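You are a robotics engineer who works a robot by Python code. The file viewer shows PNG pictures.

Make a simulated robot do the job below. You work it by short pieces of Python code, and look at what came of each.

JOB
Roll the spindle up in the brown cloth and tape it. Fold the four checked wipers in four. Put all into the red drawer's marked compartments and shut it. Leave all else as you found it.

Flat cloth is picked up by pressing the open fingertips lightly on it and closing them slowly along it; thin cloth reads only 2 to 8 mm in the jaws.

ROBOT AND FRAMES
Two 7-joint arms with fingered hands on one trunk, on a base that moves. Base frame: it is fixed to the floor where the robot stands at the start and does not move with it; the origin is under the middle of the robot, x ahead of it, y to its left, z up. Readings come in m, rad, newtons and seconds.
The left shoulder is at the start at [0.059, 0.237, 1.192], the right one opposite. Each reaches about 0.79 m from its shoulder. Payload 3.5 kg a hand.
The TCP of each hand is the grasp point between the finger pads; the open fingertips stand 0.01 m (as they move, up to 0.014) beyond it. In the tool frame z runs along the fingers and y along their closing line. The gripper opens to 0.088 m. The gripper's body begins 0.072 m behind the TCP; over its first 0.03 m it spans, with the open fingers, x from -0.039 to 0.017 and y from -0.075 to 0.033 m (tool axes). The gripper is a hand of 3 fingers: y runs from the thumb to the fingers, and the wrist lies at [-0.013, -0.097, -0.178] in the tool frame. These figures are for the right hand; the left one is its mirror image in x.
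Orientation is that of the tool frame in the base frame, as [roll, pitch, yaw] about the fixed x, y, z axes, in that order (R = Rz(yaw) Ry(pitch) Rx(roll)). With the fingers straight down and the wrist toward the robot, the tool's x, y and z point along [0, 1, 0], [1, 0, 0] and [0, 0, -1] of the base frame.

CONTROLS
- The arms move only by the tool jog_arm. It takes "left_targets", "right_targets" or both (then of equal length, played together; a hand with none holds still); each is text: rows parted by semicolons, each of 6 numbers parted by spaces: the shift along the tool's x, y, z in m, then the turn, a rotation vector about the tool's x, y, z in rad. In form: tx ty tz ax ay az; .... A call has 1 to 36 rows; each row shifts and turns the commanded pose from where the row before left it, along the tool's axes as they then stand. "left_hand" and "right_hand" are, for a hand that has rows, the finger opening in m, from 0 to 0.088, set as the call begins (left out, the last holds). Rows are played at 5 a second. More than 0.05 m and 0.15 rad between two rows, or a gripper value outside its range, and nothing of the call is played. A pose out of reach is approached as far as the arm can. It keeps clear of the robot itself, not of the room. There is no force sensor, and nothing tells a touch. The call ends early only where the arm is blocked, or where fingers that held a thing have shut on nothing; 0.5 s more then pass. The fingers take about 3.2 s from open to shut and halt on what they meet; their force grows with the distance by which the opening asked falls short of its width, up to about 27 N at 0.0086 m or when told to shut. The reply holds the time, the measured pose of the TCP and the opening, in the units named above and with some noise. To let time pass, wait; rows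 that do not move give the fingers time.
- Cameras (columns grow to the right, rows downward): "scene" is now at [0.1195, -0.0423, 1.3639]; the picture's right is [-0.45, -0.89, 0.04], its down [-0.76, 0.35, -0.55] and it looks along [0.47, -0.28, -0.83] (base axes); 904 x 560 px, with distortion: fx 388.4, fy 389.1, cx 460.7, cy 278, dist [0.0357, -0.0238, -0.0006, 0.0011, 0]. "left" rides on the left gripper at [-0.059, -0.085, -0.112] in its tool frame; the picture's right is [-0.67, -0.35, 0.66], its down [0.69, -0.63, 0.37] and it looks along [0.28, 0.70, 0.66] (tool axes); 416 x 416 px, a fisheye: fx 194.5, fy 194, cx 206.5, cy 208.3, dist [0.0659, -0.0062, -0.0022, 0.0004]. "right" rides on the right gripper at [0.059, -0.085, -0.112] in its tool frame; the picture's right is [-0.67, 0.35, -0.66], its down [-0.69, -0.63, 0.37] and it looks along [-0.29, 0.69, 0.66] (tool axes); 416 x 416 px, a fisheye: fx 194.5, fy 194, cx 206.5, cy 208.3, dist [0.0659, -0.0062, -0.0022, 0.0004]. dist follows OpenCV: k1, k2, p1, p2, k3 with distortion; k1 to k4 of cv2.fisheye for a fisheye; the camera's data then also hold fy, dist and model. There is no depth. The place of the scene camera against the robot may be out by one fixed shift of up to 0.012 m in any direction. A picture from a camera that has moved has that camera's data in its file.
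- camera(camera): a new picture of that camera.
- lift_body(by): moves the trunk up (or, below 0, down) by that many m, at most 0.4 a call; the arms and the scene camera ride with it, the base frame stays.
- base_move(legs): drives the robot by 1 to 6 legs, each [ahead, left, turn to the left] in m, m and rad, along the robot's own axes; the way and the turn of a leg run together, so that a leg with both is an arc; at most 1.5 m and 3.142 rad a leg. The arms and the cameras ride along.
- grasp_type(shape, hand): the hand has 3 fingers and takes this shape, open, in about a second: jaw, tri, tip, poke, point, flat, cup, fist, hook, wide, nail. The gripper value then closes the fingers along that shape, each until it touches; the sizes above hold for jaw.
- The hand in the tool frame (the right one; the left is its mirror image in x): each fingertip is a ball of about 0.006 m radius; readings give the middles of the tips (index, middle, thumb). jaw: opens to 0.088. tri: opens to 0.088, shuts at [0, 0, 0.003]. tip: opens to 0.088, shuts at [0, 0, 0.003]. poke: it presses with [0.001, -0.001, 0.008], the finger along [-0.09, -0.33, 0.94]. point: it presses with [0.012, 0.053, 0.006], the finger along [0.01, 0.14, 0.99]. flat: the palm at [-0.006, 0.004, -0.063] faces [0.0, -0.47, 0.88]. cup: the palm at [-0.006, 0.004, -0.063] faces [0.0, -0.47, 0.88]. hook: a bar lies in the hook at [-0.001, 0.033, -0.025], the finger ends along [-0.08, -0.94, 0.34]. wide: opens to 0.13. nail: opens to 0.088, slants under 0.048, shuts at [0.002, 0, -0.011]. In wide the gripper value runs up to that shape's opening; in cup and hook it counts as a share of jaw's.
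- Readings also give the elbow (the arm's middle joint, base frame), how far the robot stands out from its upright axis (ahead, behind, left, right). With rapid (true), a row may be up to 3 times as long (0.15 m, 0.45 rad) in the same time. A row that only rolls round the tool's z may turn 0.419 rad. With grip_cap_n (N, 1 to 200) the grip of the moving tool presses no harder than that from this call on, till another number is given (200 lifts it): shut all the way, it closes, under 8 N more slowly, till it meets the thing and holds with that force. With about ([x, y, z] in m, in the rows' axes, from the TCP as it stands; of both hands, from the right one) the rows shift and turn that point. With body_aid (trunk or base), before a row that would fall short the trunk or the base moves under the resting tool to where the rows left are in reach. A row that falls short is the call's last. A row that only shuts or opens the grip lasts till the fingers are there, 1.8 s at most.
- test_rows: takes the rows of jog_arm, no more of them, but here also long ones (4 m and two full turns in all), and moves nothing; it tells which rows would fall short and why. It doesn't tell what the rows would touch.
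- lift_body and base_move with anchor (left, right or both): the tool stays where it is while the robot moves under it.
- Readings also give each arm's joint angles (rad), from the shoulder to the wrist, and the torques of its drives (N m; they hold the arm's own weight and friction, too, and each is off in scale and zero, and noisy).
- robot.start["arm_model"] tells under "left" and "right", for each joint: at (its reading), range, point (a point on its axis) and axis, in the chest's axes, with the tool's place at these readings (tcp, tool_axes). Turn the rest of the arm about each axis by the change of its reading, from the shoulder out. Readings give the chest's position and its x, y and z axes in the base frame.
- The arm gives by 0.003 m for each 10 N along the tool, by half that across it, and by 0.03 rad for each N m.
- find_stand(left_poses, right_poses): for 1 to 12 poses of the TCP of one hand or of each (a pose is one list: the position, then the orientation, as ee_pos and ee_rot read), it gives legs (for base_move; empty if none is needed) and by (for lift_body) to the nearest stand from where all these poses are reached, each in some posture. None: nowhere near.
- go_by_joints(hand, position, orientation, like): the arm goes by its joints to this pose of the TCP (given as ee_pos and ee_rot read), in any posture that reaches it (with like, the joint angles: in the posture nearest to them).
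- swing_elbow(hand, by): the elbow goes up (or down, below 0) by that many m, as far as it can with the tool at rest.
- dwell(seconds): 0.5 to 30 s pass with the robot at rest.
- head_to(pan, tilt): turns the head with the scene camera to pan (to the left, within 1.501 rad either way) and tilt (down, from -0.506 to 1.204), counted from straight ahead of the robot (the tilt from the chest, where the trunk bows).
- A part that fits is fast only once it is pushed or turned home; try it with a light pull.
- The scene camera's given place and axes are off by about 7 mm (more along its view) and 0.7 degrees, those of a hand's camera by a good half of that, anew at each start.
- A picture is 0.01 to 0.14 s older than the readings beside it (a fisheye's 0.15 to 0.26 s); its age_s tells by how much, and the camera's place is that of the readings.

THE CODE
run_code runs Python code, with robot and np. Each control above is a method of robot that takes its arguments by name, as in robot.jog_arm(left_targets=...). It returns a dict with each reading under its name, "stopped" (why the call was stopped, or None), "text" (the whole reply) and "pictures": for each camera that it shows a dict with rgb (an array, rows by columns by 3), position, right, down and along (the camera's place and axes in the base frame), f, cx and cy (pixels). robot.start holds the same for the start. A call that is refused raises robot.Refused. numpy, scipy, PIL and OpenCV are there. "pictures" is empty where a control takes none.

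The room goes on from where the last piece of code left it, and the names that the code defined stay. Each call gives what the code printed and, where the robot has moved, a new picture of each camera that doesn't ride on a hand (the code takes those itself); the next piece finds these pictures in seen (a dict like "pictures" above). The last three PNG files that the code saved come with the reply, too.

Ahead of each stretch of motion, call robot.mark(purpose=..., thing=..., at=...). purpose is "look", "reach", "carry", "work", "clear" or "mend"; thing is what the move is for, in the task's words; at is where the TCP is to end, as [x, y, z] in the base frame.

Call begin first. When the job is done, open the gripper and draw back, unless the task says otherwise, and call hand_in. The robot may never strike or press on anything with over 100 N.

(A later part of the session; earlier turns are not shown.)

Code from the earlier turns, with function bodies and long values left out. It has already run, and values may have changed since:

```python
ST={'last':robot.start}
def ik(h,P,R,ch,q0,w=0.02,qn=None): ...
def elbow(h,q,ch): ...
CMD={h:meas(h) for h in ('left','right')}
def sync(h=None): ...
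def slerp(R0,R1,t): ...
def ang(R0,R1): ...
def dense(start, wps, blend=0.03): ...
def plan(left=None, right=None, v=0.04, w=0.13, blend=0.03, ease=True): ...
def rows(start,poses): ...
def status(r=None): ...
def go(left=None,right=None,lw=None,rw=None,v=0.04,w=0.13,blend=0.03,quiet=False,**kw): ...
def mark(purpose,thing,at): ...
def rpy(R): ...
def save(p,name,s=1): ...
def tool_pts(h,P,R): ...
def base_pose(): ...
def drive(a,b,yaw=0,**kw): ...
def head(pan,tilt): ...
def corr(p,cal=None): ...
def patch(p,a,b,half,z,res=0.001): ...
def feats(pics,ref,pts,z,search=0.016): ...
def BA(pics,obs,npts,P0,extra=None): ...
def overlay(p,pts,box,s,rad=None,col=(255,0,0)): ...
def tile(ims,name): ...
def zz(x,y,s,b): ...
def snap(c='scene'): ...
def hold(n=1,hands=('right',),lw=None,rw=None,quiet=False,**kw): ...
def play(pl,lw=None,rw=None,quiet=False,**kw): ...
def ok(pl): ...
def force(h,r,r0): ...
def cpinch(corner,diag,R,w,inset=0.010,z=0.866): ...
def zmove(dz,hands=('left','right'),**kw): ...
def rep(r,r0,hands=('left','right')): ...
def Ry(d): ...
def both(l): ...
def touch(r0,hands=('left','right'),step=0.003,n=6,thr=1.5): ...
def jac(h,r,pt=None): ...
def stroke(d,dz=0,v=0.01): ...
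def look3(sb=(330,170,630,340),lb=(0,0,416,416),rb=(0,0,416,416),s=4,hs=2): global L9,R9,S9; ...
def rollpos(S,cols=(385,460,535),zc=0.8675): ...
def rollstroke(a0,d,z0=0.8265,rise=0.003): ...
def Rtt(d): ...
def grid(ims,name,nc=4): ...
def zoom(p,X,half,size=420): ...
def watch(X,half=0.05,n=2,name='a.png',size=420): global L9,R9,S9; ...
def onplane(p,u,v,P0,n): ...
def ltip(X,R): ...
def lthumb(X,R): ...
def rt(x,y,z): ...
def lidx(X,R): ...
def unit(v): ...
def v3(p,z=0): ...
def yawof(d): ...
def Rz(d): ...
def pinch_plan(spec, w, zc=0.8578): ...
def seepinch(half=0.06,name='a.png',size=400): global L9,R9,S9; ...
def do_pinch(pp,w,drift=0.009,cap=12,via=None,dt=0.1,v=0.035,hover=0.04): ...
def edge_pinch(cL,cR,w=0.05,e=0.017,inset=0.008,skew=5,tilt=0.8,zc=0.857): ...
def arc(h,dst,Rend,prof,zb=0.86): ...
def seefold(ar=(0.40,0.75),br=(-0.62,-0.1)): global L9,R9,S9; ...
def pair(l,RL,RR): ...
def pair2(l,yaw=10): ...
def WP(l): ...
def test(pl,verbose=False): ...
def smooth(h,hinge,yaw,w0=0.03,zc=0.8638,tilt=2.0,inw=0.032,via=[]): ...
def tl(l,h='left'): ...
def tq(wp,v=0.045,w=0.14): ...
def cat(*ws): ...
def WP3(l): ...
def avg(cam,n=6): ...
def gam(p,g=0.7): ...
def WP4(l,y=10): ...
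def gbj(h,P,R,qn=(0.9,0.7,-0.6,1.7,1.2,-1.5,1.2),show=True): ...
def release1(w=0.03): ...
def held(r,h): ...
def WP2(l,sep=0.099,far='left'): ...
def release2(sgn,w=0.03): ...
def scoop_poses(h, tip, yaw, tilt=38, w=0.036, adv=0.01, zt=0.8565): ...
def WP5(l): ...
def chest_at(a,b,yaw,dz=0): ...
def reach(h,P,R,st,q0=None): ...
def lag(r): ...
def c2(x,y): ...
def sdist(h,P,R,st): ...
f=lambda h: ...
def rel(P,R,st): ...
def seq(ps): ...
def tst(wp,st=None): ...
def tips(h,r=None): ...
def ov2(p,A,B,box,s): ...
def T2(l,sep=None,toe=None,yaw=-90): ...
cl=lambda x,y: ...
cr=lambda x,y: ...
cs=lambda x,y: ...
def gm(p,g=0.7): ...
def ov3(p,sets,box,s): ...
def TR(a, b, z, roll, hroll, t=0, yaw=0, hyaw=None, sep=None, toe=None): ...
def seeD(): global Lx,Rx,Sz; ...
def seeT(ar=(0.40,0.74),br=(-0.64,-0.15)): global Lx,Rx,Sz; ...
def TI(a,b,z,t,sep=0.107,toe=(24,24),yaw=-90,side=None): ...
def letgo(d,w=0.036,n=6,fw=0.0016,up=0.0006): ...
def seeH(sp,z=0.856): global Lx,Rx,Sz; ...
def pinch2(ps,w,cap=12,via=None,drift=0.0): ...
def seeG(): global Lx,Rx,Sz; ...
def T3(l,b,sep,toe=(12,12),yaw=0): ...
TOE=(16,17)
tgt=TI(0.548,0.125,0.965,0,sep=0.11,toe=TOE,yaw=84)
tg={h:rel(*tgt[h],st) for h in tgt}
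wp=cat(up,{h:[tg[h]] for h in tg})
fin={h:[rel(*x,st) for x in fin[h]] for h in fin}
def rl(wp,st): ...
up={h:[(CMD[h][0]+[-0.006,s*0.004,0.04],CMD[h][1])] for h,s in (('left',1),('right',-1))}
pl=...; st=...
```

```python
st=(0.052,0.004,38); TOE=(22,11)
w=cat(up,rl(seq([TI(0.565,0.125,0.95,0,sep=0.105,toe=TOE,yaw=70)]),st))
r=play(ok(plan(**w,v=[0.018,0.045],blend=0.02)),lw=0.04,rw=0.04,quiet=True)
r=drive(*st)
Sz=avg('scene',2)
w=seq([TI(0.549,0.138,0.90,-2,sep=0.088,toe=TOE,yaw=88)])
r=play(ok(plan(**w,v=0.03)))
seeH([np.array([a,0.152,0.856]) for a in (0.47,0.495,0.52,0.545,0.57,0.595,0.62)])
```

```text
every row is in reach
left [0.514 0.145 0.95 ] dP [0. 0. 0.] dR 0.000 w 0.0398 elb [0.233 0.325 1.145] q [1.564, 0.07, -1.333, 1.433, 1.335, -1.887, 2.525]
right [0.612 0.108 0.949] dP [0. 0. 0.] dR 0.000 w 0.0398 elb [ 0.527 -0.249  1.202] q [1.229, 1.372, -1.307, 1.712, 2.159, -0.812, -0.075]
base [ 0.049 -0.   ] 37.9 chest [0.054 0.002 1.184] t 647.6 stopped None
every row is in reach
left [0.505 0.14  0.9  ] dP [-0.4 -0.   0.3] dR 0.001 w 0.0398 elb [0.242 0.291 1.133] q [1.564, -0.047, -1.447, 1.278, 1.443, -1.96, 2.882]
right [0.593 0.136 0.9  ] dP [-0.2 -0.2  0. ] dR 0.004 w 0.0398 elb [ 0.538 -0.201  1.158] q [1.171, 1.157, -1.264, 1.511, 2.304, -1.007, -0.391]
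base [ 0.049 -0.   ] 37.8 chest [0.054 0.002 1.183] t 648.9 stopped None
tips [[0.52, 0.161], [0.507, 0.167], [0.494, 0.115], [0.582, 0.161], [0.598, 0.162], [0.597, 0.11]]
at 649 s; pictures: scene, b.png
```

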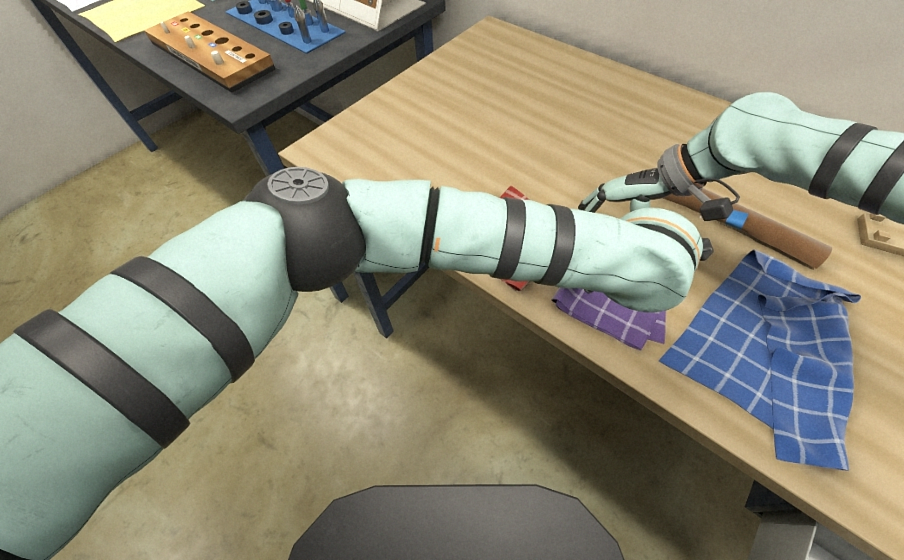

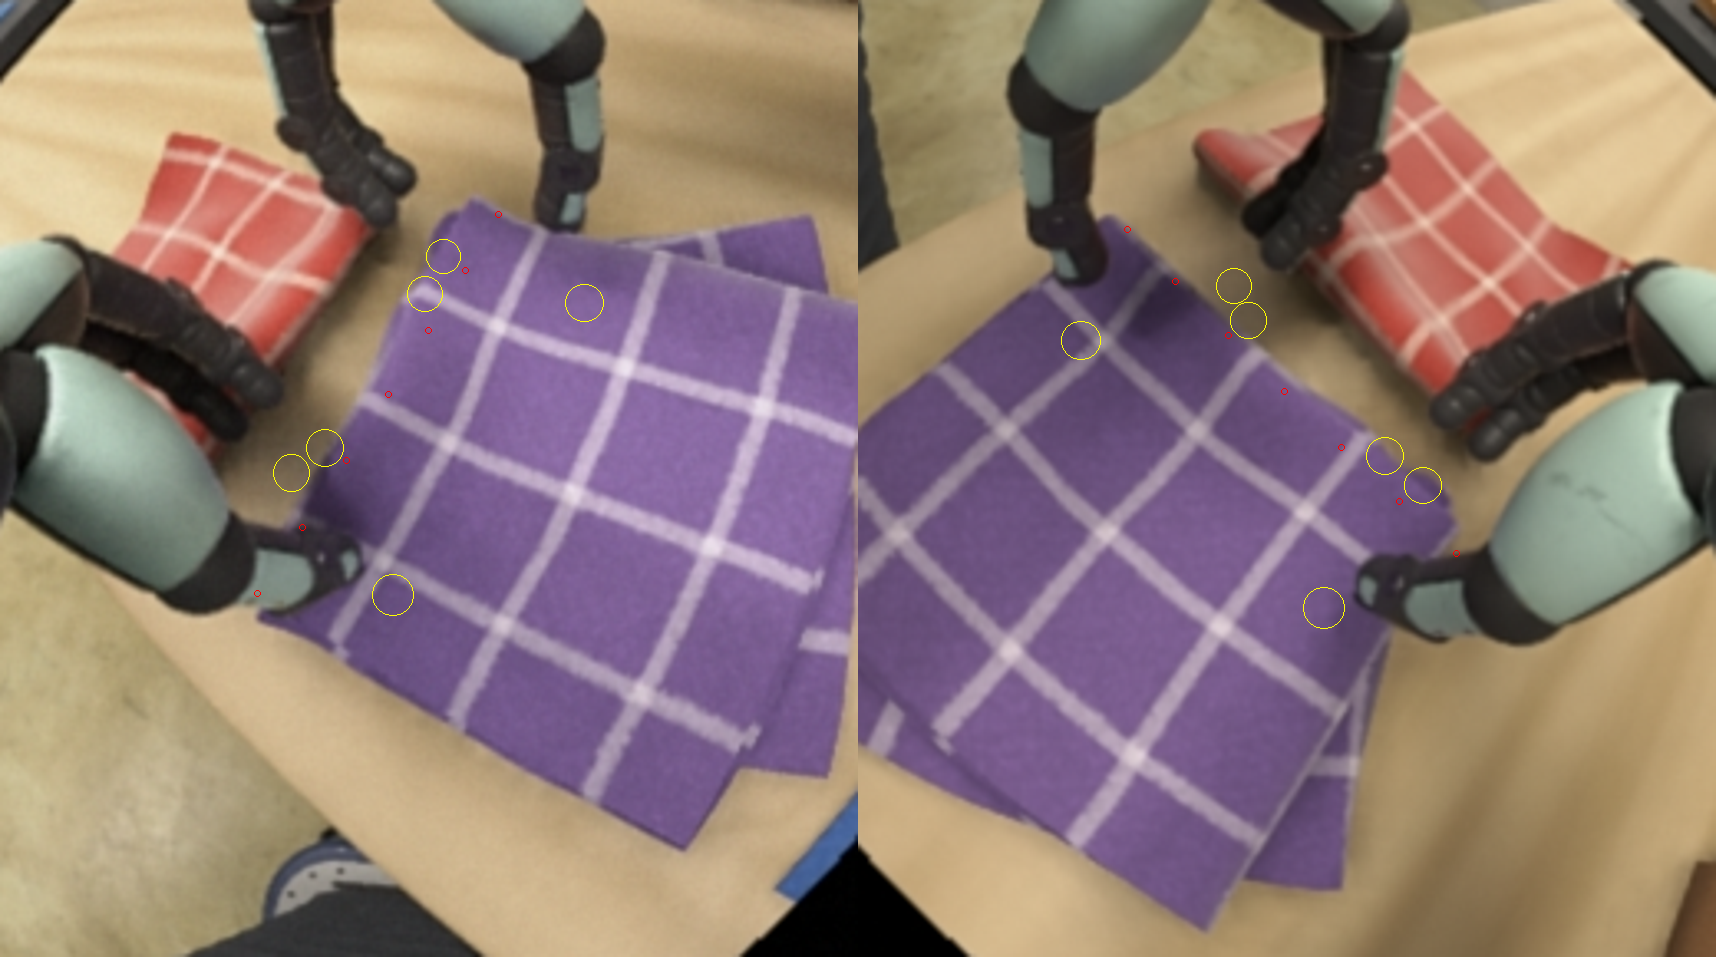

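```python
ps=TI(0.5515,0.138,0.8604,-3,sep=0.085,toe=TOE,yaw=88); ps['right']=(ps['right'][0]+[0,0.0085,0],ps['right'][1]); ps['left']=(ps['left'][0]+[0,-0.001,0],ps['left'][1])
r=pinch2(ps,0.042)
mark('carry','purple checked wiper',[0.597,0.135,0.9])
SEP=0.091
r=play(plan(**T2([(0.5515,0.134,0.898,-2)],yaw=89),v=0.012)); print([round(held(r,h),4) for h in ('left','right')])
seeH([])
```

```text
every row is in reach
left cmd 0.8604 meas 0.8628 F [2.1 0.3 3.4] dt [-1.78 -0.73 -1.13  0.61  0.67  0.18  0.02] [0.003 0.003 0.003]
right cmd 0.8604 meas 0.8625 F [0.2 0.8 3.9] dt [-2.67 -1.27 -1.3  -0.78 -0.26 -0.44 -0.09] [0.004 0.003 0.002]
left cmd 0.8604 meas 0.8626 F [ 2.1 -0.3  3. ] dt [-1.42  0.   -1.12  0.38  0.58  0.08 -0.09] [0.003 0.003 0.003]
right cmd 0.8604 meas 0.8621 F [-1.  -0.2  3.7] dt [-1.59 -0.36 -1.04 -0.64 -0.4  -0.15 -0.09] [0.002 0.003 0.003]
left [[-0.0024, 0.0027, 0.003], [0.0096, 0.0032, 0.0029], [0.0002, -0.0098, 0.0032]]
right [[0.0094, -0.0002, 0.0017], [-0.0106, 0.0, 0.0027], [0.002, -0.0145, 0.003]]
left [0.507 0.135 0.899] dP [0.6 0.1 1.3] dR 0.006 w 0.0 elb [0.246 0.284 1.143] q [1.614, -0.066, -1.497, 1.25, 1.482, -1.918, 2.906]
right [0.596 0.133 0.898] dP [-0.9 -0.6  0.2] dR 0.004 w 0.0 elb [ 0.538 -0.201  1.154] q [1.155, 1.154, -1.241, 1.494, 2.313, -1.04, -0.412]
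base [ 0.049 -0.   ] 37.8 chest [0.054 0.002 1.183] t 656.4 stopped None
[np.float64(0.0128), np.float64(0.0147)]
tips [[0.51, 0.136], [0.5, 0.141], [0.503, 0.126], [0.587, 0.131], [0.606, 0.134], [0.596, 0.118]]
at 656 s; pictures: scene, b.png
```

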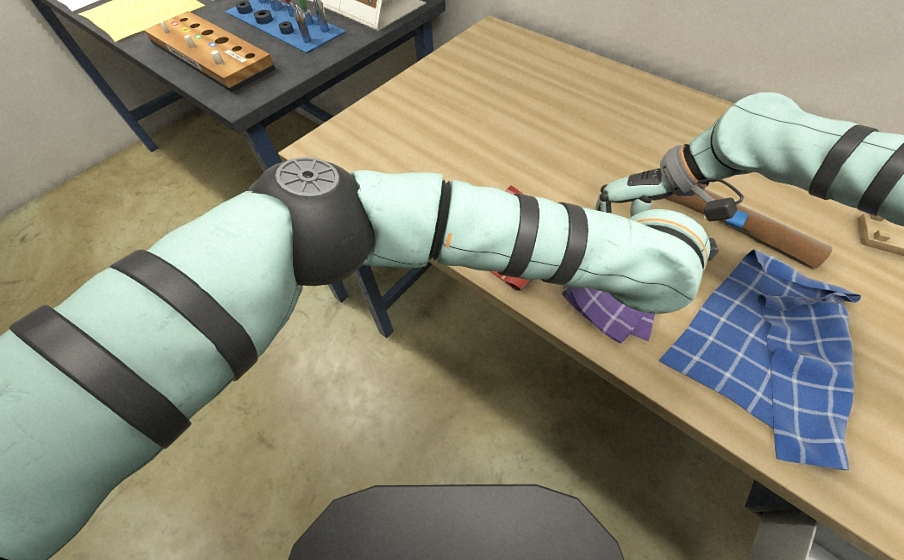

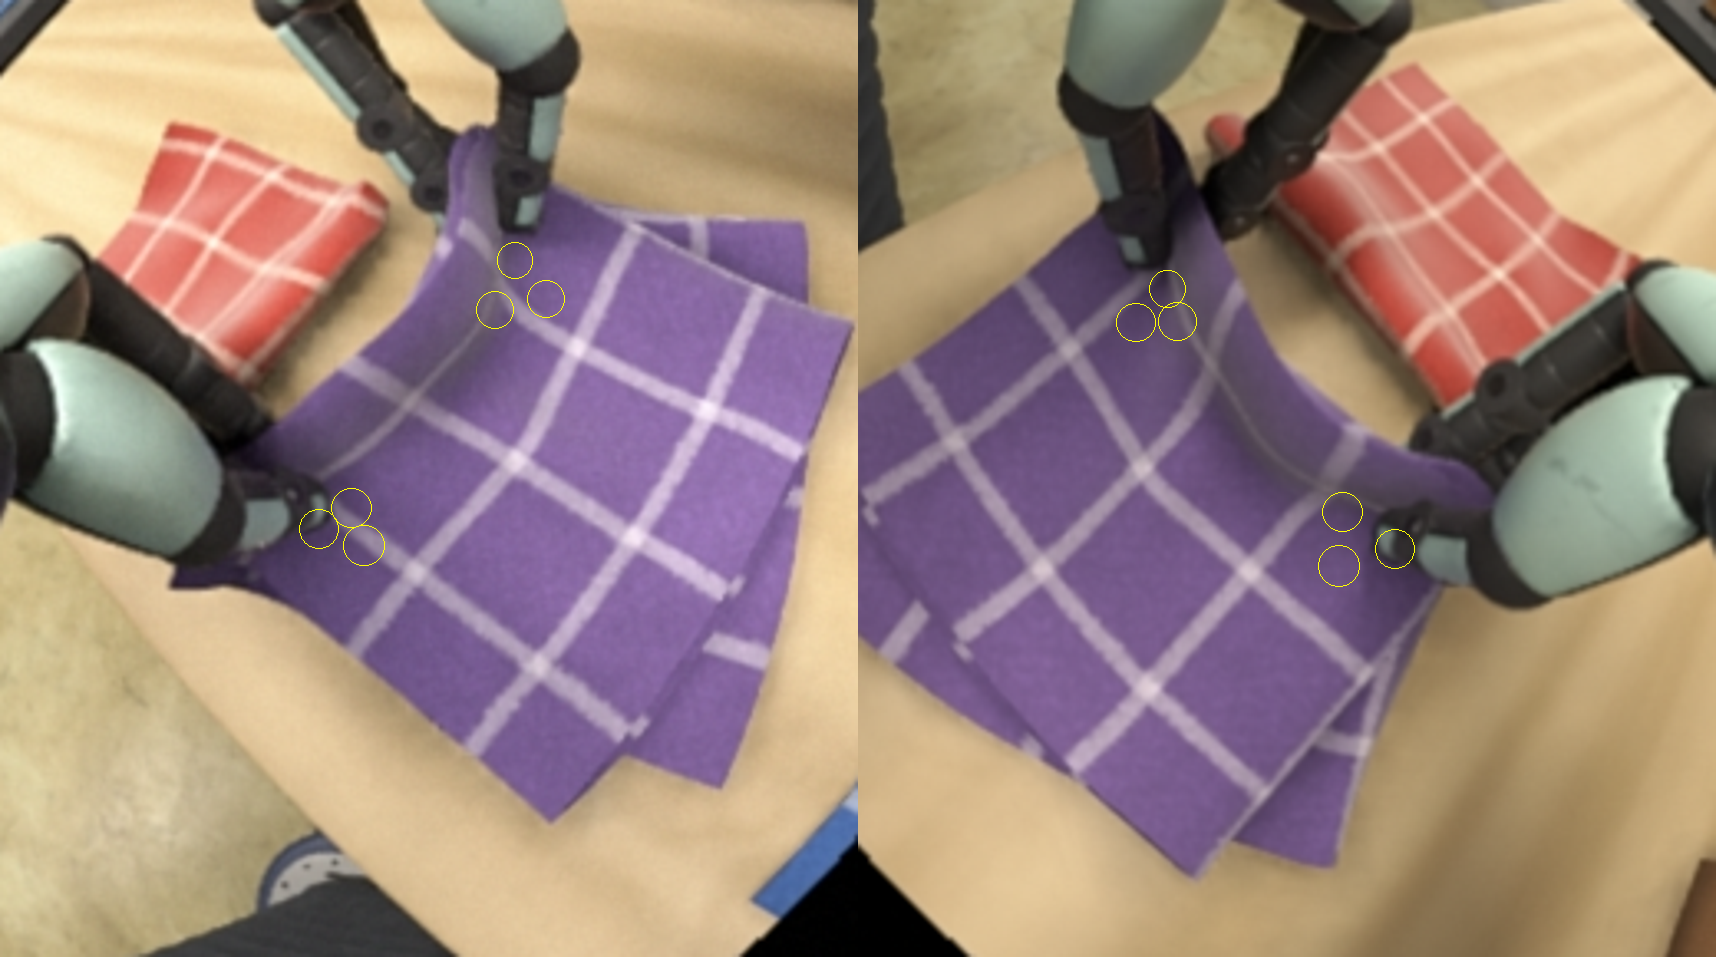

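```python
STD=(0.204,-0.022,-74)
tgt=TI(0.275,-0.455,1.025,0,sep=0.094,toe=(17,16),yaw=-90)
w=cat(T2([(0.553,0.125,0.96,0)],yaw=84),T2([(0.55,0.15,1.02,0)],yaw=64),rl(seq([tgt]),STD))
print(tq(w))
mark('carry','purple checked wiper',[0.215,-0.59,0.735])
r=play(ok(plan(**w,v=[0.025,0.03,0.04],w=0.12,blend=0.025)),quiet=True); print([round(held(r,h),4) for h in ('left','right')])
a0,b0,y0=base_pose()
r=drive(*STD)
SEP=0.094; TOE=(17,16)
carry=[(0.268,-0.41,0.93,0),(0.262,-0.365,0.856,0)]
r=play(ok(plan(**T2(carry),v=0.032,blend=0.03))); print([round(held(r,h),4) for h in ('left','right')])
seeG()
```

```text
(10, 'OK')
every row is in reach
[np.float64(0.012), np.float64(0.0138)]
left [ 0.325 -0.452  1.026] dP [0. 0. 0.] dR 0.000 w 0.0 elb [ 0.649 -0.238  1.178] q [1.421, 0.817, -1.124, 2.03, 1.477, -1.349, 1.426]
right [ 0.231 -0.453  1.025] dP [0. 0. 0.] dR 0.000 w 0.0 elb [-0.114 -0.42   1.263] q [1.681, 1.127, -1.477, 2.372, 1.388, -1.492, 2.26]
base [ 0.204 -0.019] -73.4 chest [ 0.206 -0.025  1.184] t 664.4 stopped None
every row is in reach
left [ 0.309 -0.363  0.856] dP [0.1 1.7 0.4] dR 0.004 w 0.0 elb [ 0.651 -0.188  1.05 ] q [0.991, 0.735, -1.314, 2.183, 0.859, -1.311, 1.585]
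right [ 0.217 -0.364  0.858] dP [2.2 1.1 2. ] dR 0.009 w 0.0 elb [-0.085 -0.427  1.117] q [1.237, 0.859, -1.726, 2.436, 0.815, -1.77, 2.674]
base [ 0.204 -0.019] -73.4 chest [ 0.206 -0.024  1.183] t 666.6 stopped None
[np.float64(0.013), np.float64(0.0133)]
at 667 s; pictures: scene, b.png, a.png
```

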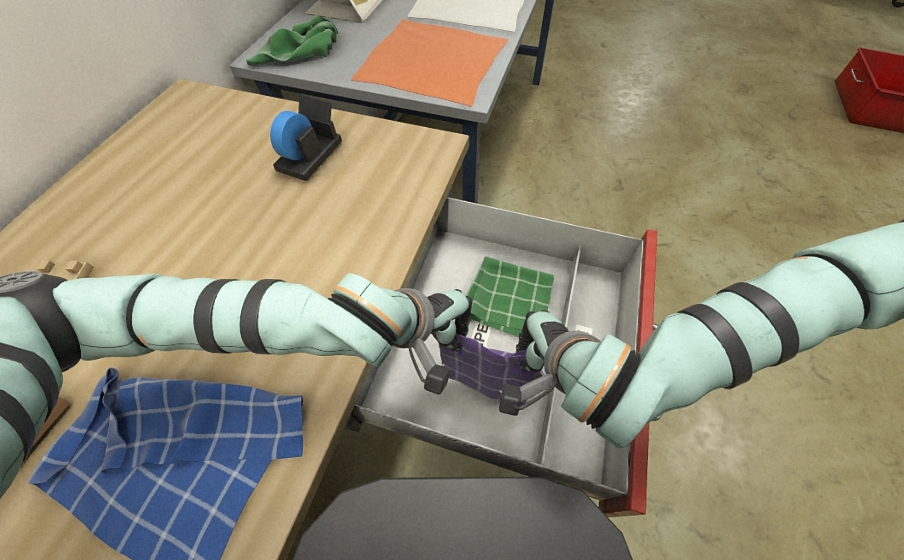

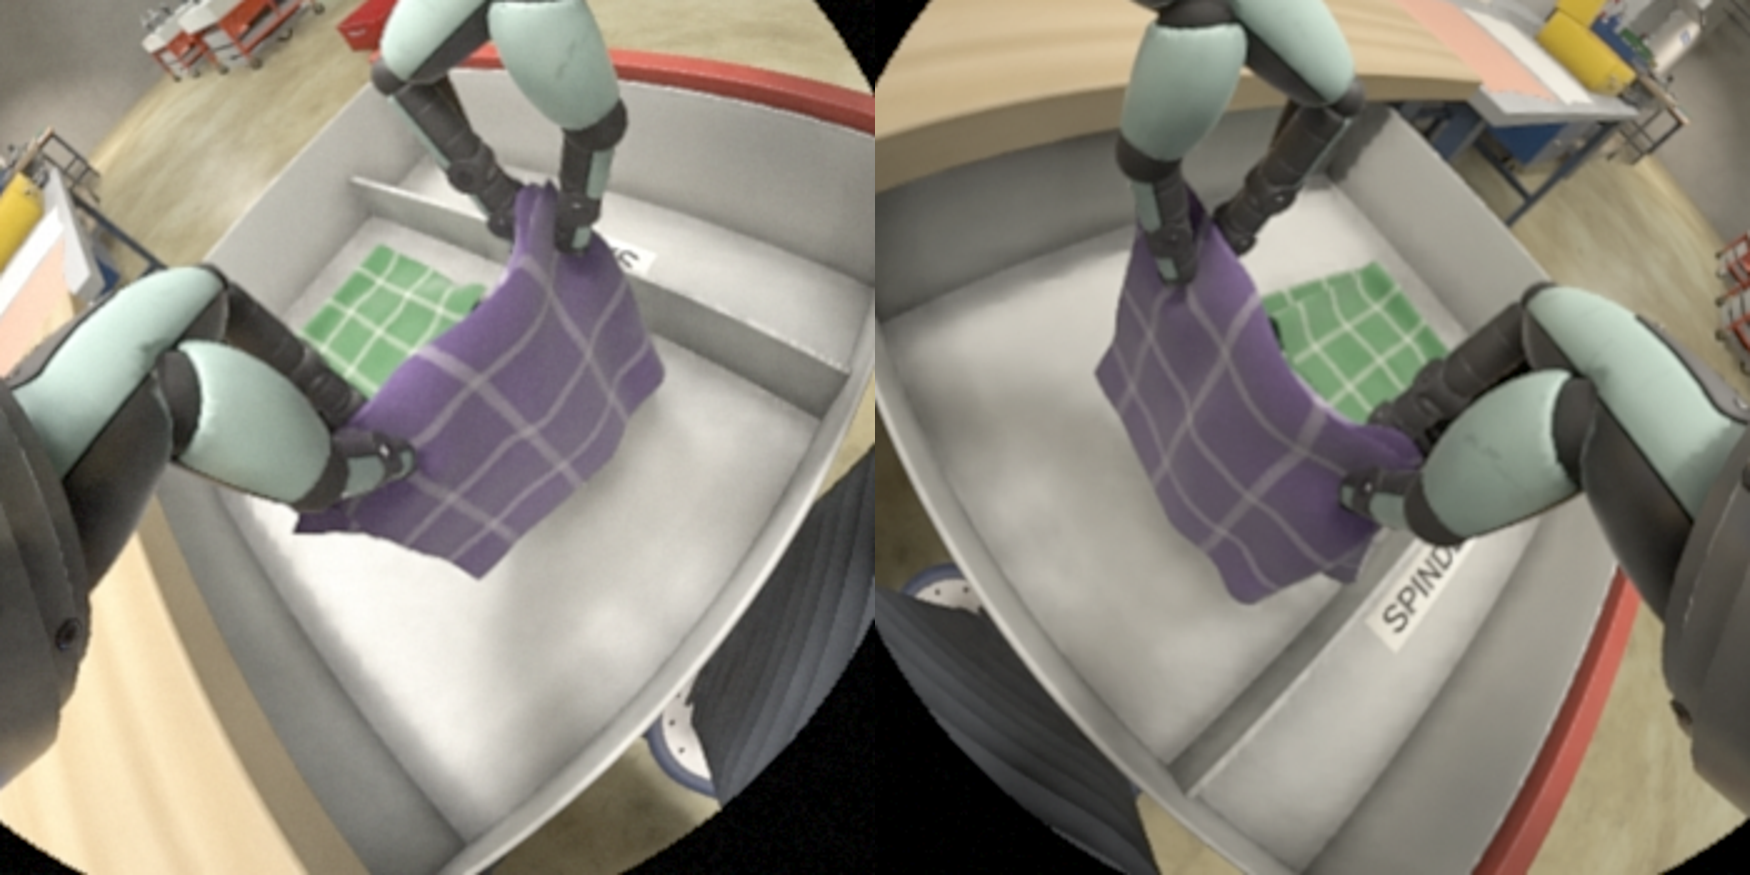

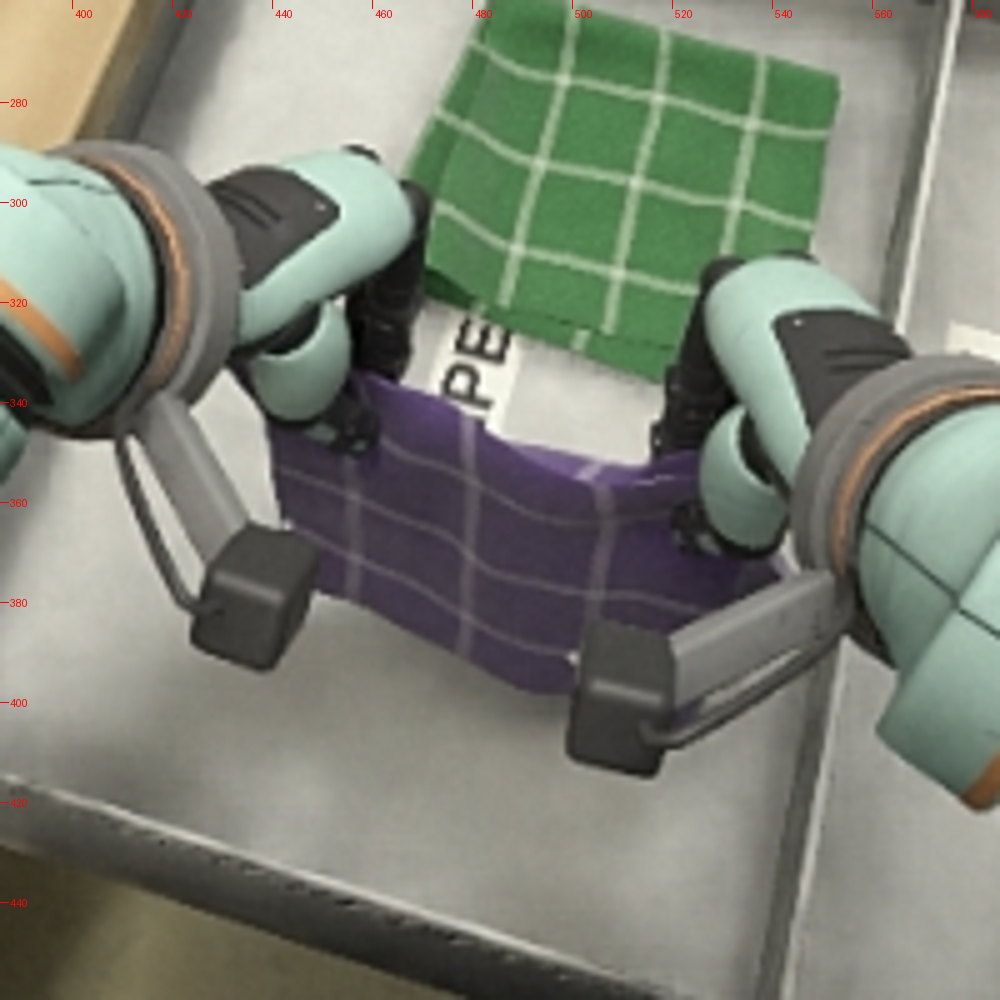

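```python
lay=[(0.263,-0.362,0.826,0),(0.263,-0.39,0.812,0),(0.263,-0.45,0.797,0),(0.263,-0.505,0.792,0)]
r=play(ok(plan(**T2(lay),v=0.022,blend=0.02))); print([round(held(r,h),4) for h in ('left','right')])
seeD()
```

```text
every row is in reach
left [ 0.31  -0.504  0.792] dP [-0.3  0.6  0.3] dR 0.004 w 0.0 elb [ 0.587 -0.241  1.052] q [1.122, 0.496, -1.365, 1.478, 0.958, -0.852, 1.15]
right [ 0.218 -0.504  0.793] dP [2.  0.7 1.3] dR 0.007 w 0.0 elb [-0.086 -0.431  1.135] q [1.299, 0.885, -1.799, 1.915, 0.618, -1.075, 2.299]
base [ 0.204 -0.019] -73.4 chest [ 0.206 -0.025  1.184] t 669.2 stopped None
[np.float64(0.013), np.float64(0.0133)]
at 669 s; pictures: scene, b.png, c.png
```

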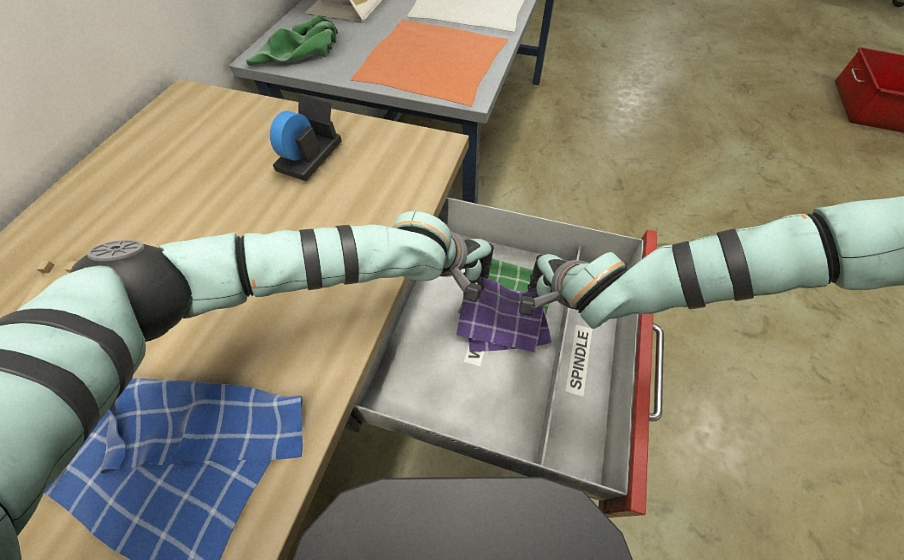

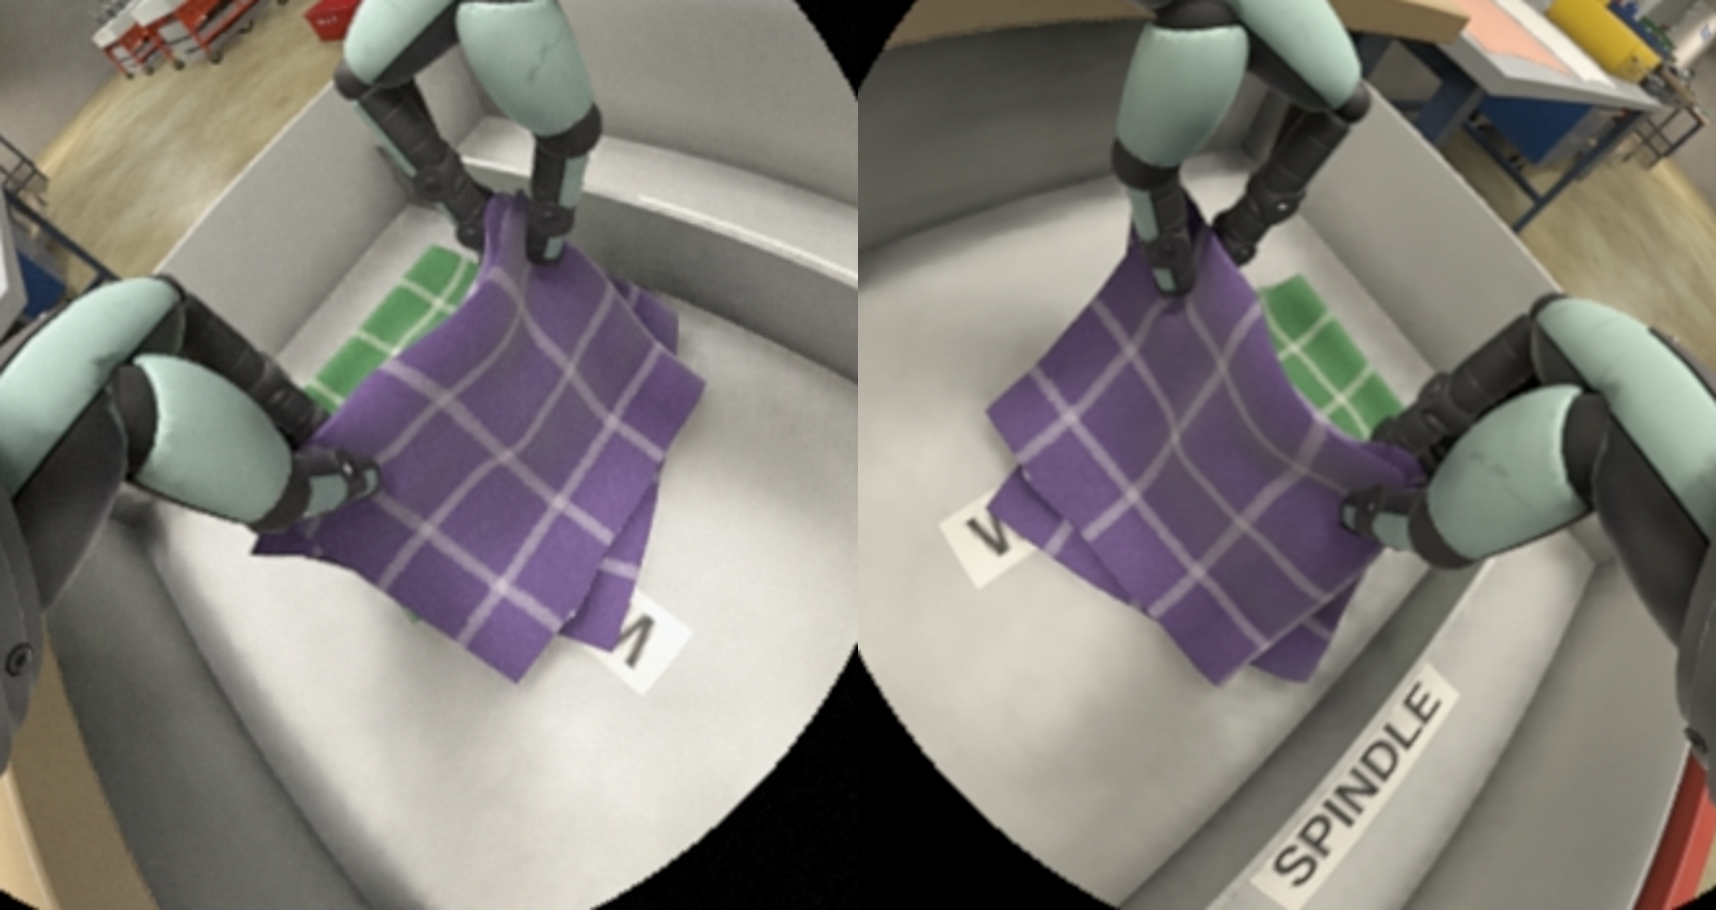

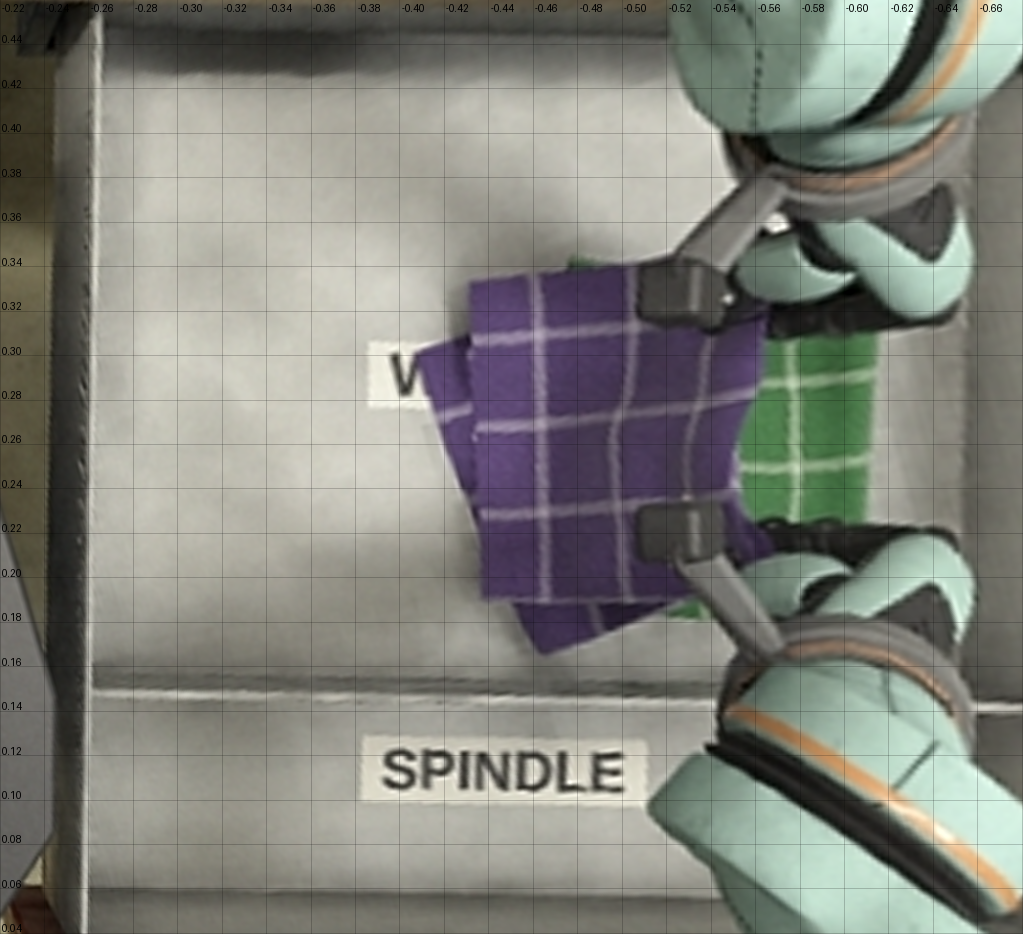

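```python
lay=[(0.265,-0.553,0.798,0),(0.266,-0.578,0.766,1),(0.266,-0.592,0.734,1)]
r=play(ok(plan(**T2(lay),v=0.018,blend=0.015))); print([round(held(r,h),4) for h in ('left','right')])
seeD()
```

```text
every row is in reach
left [ 0.312 -0.593  0.734] dP [-0.6 -1.  -0.3] dR 0.005 w 0.0 elb [ 0.478 -0.269  1.037] q [1.169, 0.12, -1.347, 0.634, 1.417, -0.529, 0.354]
right [ 0.22  -0.592  0.735] dP [1.4 0.2 0.5] dR 0.006 w 0.0 elb [-0.047 -0.432  1.104] q [1.258, 0.723, -1.833, 1.414, 0.567, -0.691, 2.091]
base [ 0.204 -0.019] -73.4 chest [ 0.205 -0.025  1.184] t 671.3 stopped None
[np.float64(0.0108), np.float64(0.0133)]
at 674 s; pictures: scene, b.png, c.png
```

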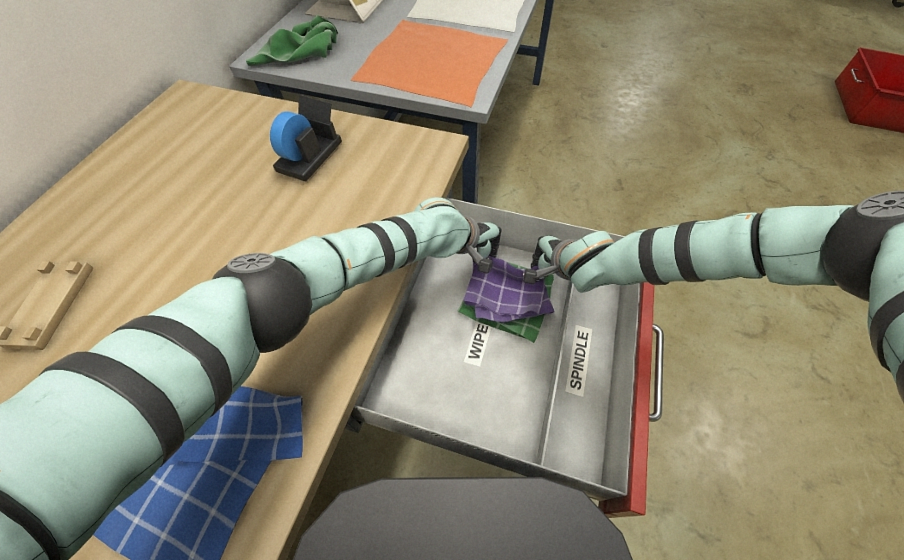

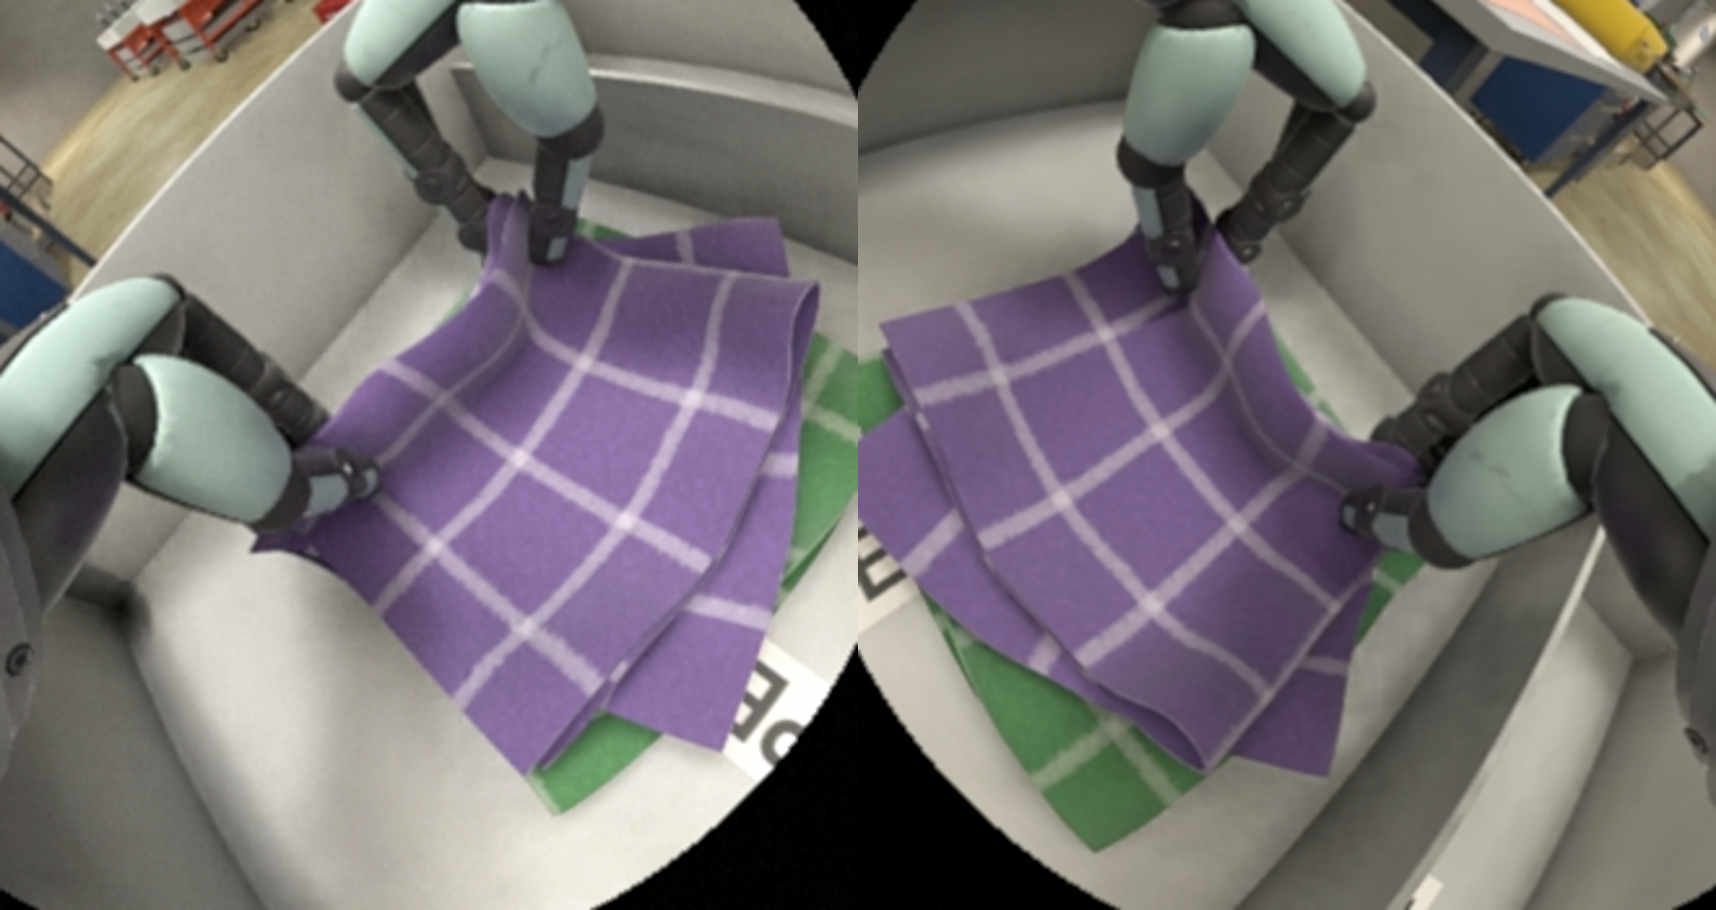

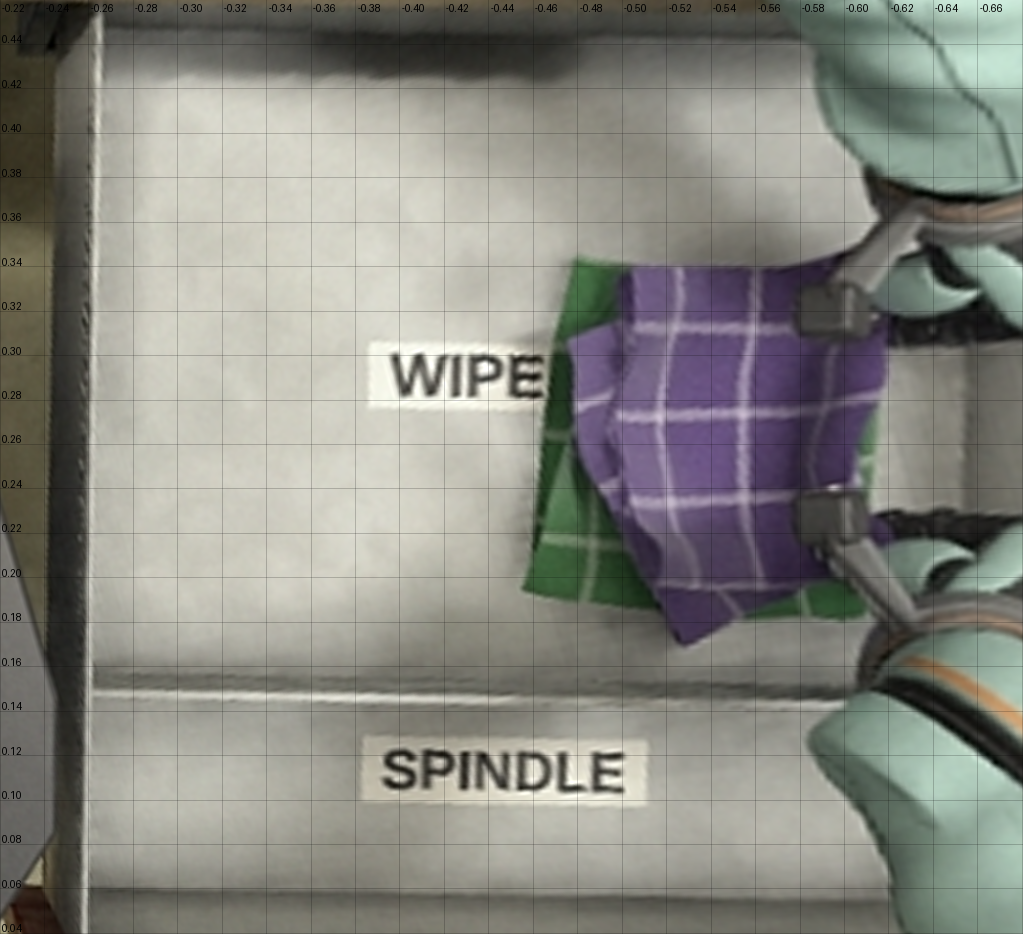

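```python
mark('mend','green checked wiper',[0.217,-0.385,0.86])
back=[(0.266,-0.578,0.764,1),(0.265,-0.55,0.792,0),(0.263,-0.495,0.80,0),(0.263,-0.44,0.835,0),(0.263,-0.385,0.86,0)]
r=play(ok(plan(**T2(back),v=0.02,blend=0.015))); print([round(held(r,h),4) for h in ('left','right')])
seeD()
```

```text
every row is in reach
left [ 0.31  -0.385  0.86 ] dP [-0.3 -0.  -0.1] dR 0.007 w 0.0 elb [ 0.647 -0.207  1.073] q [1.091, 0.733, -1.372, 2.119, 0.871, -1.23, 1.595]
right [ 0.217 -0.385  0.861] dP [ 0.8 -0.   0.7] dR 0.003 w 0.0 elb [-0.083 -0.433  1.142] q [1.321, 0.888, -1.766, 2.393, 0.817, -1.653, 2.635]
base [ 0.204 -0.019] -73.4 chest [ 0.206 -0.024  1.184] t 677.2 stopped None
[np.float64(0.012), np.float64(0.0133)]
at 678 s; pictures: scene, b.png, c.png
```

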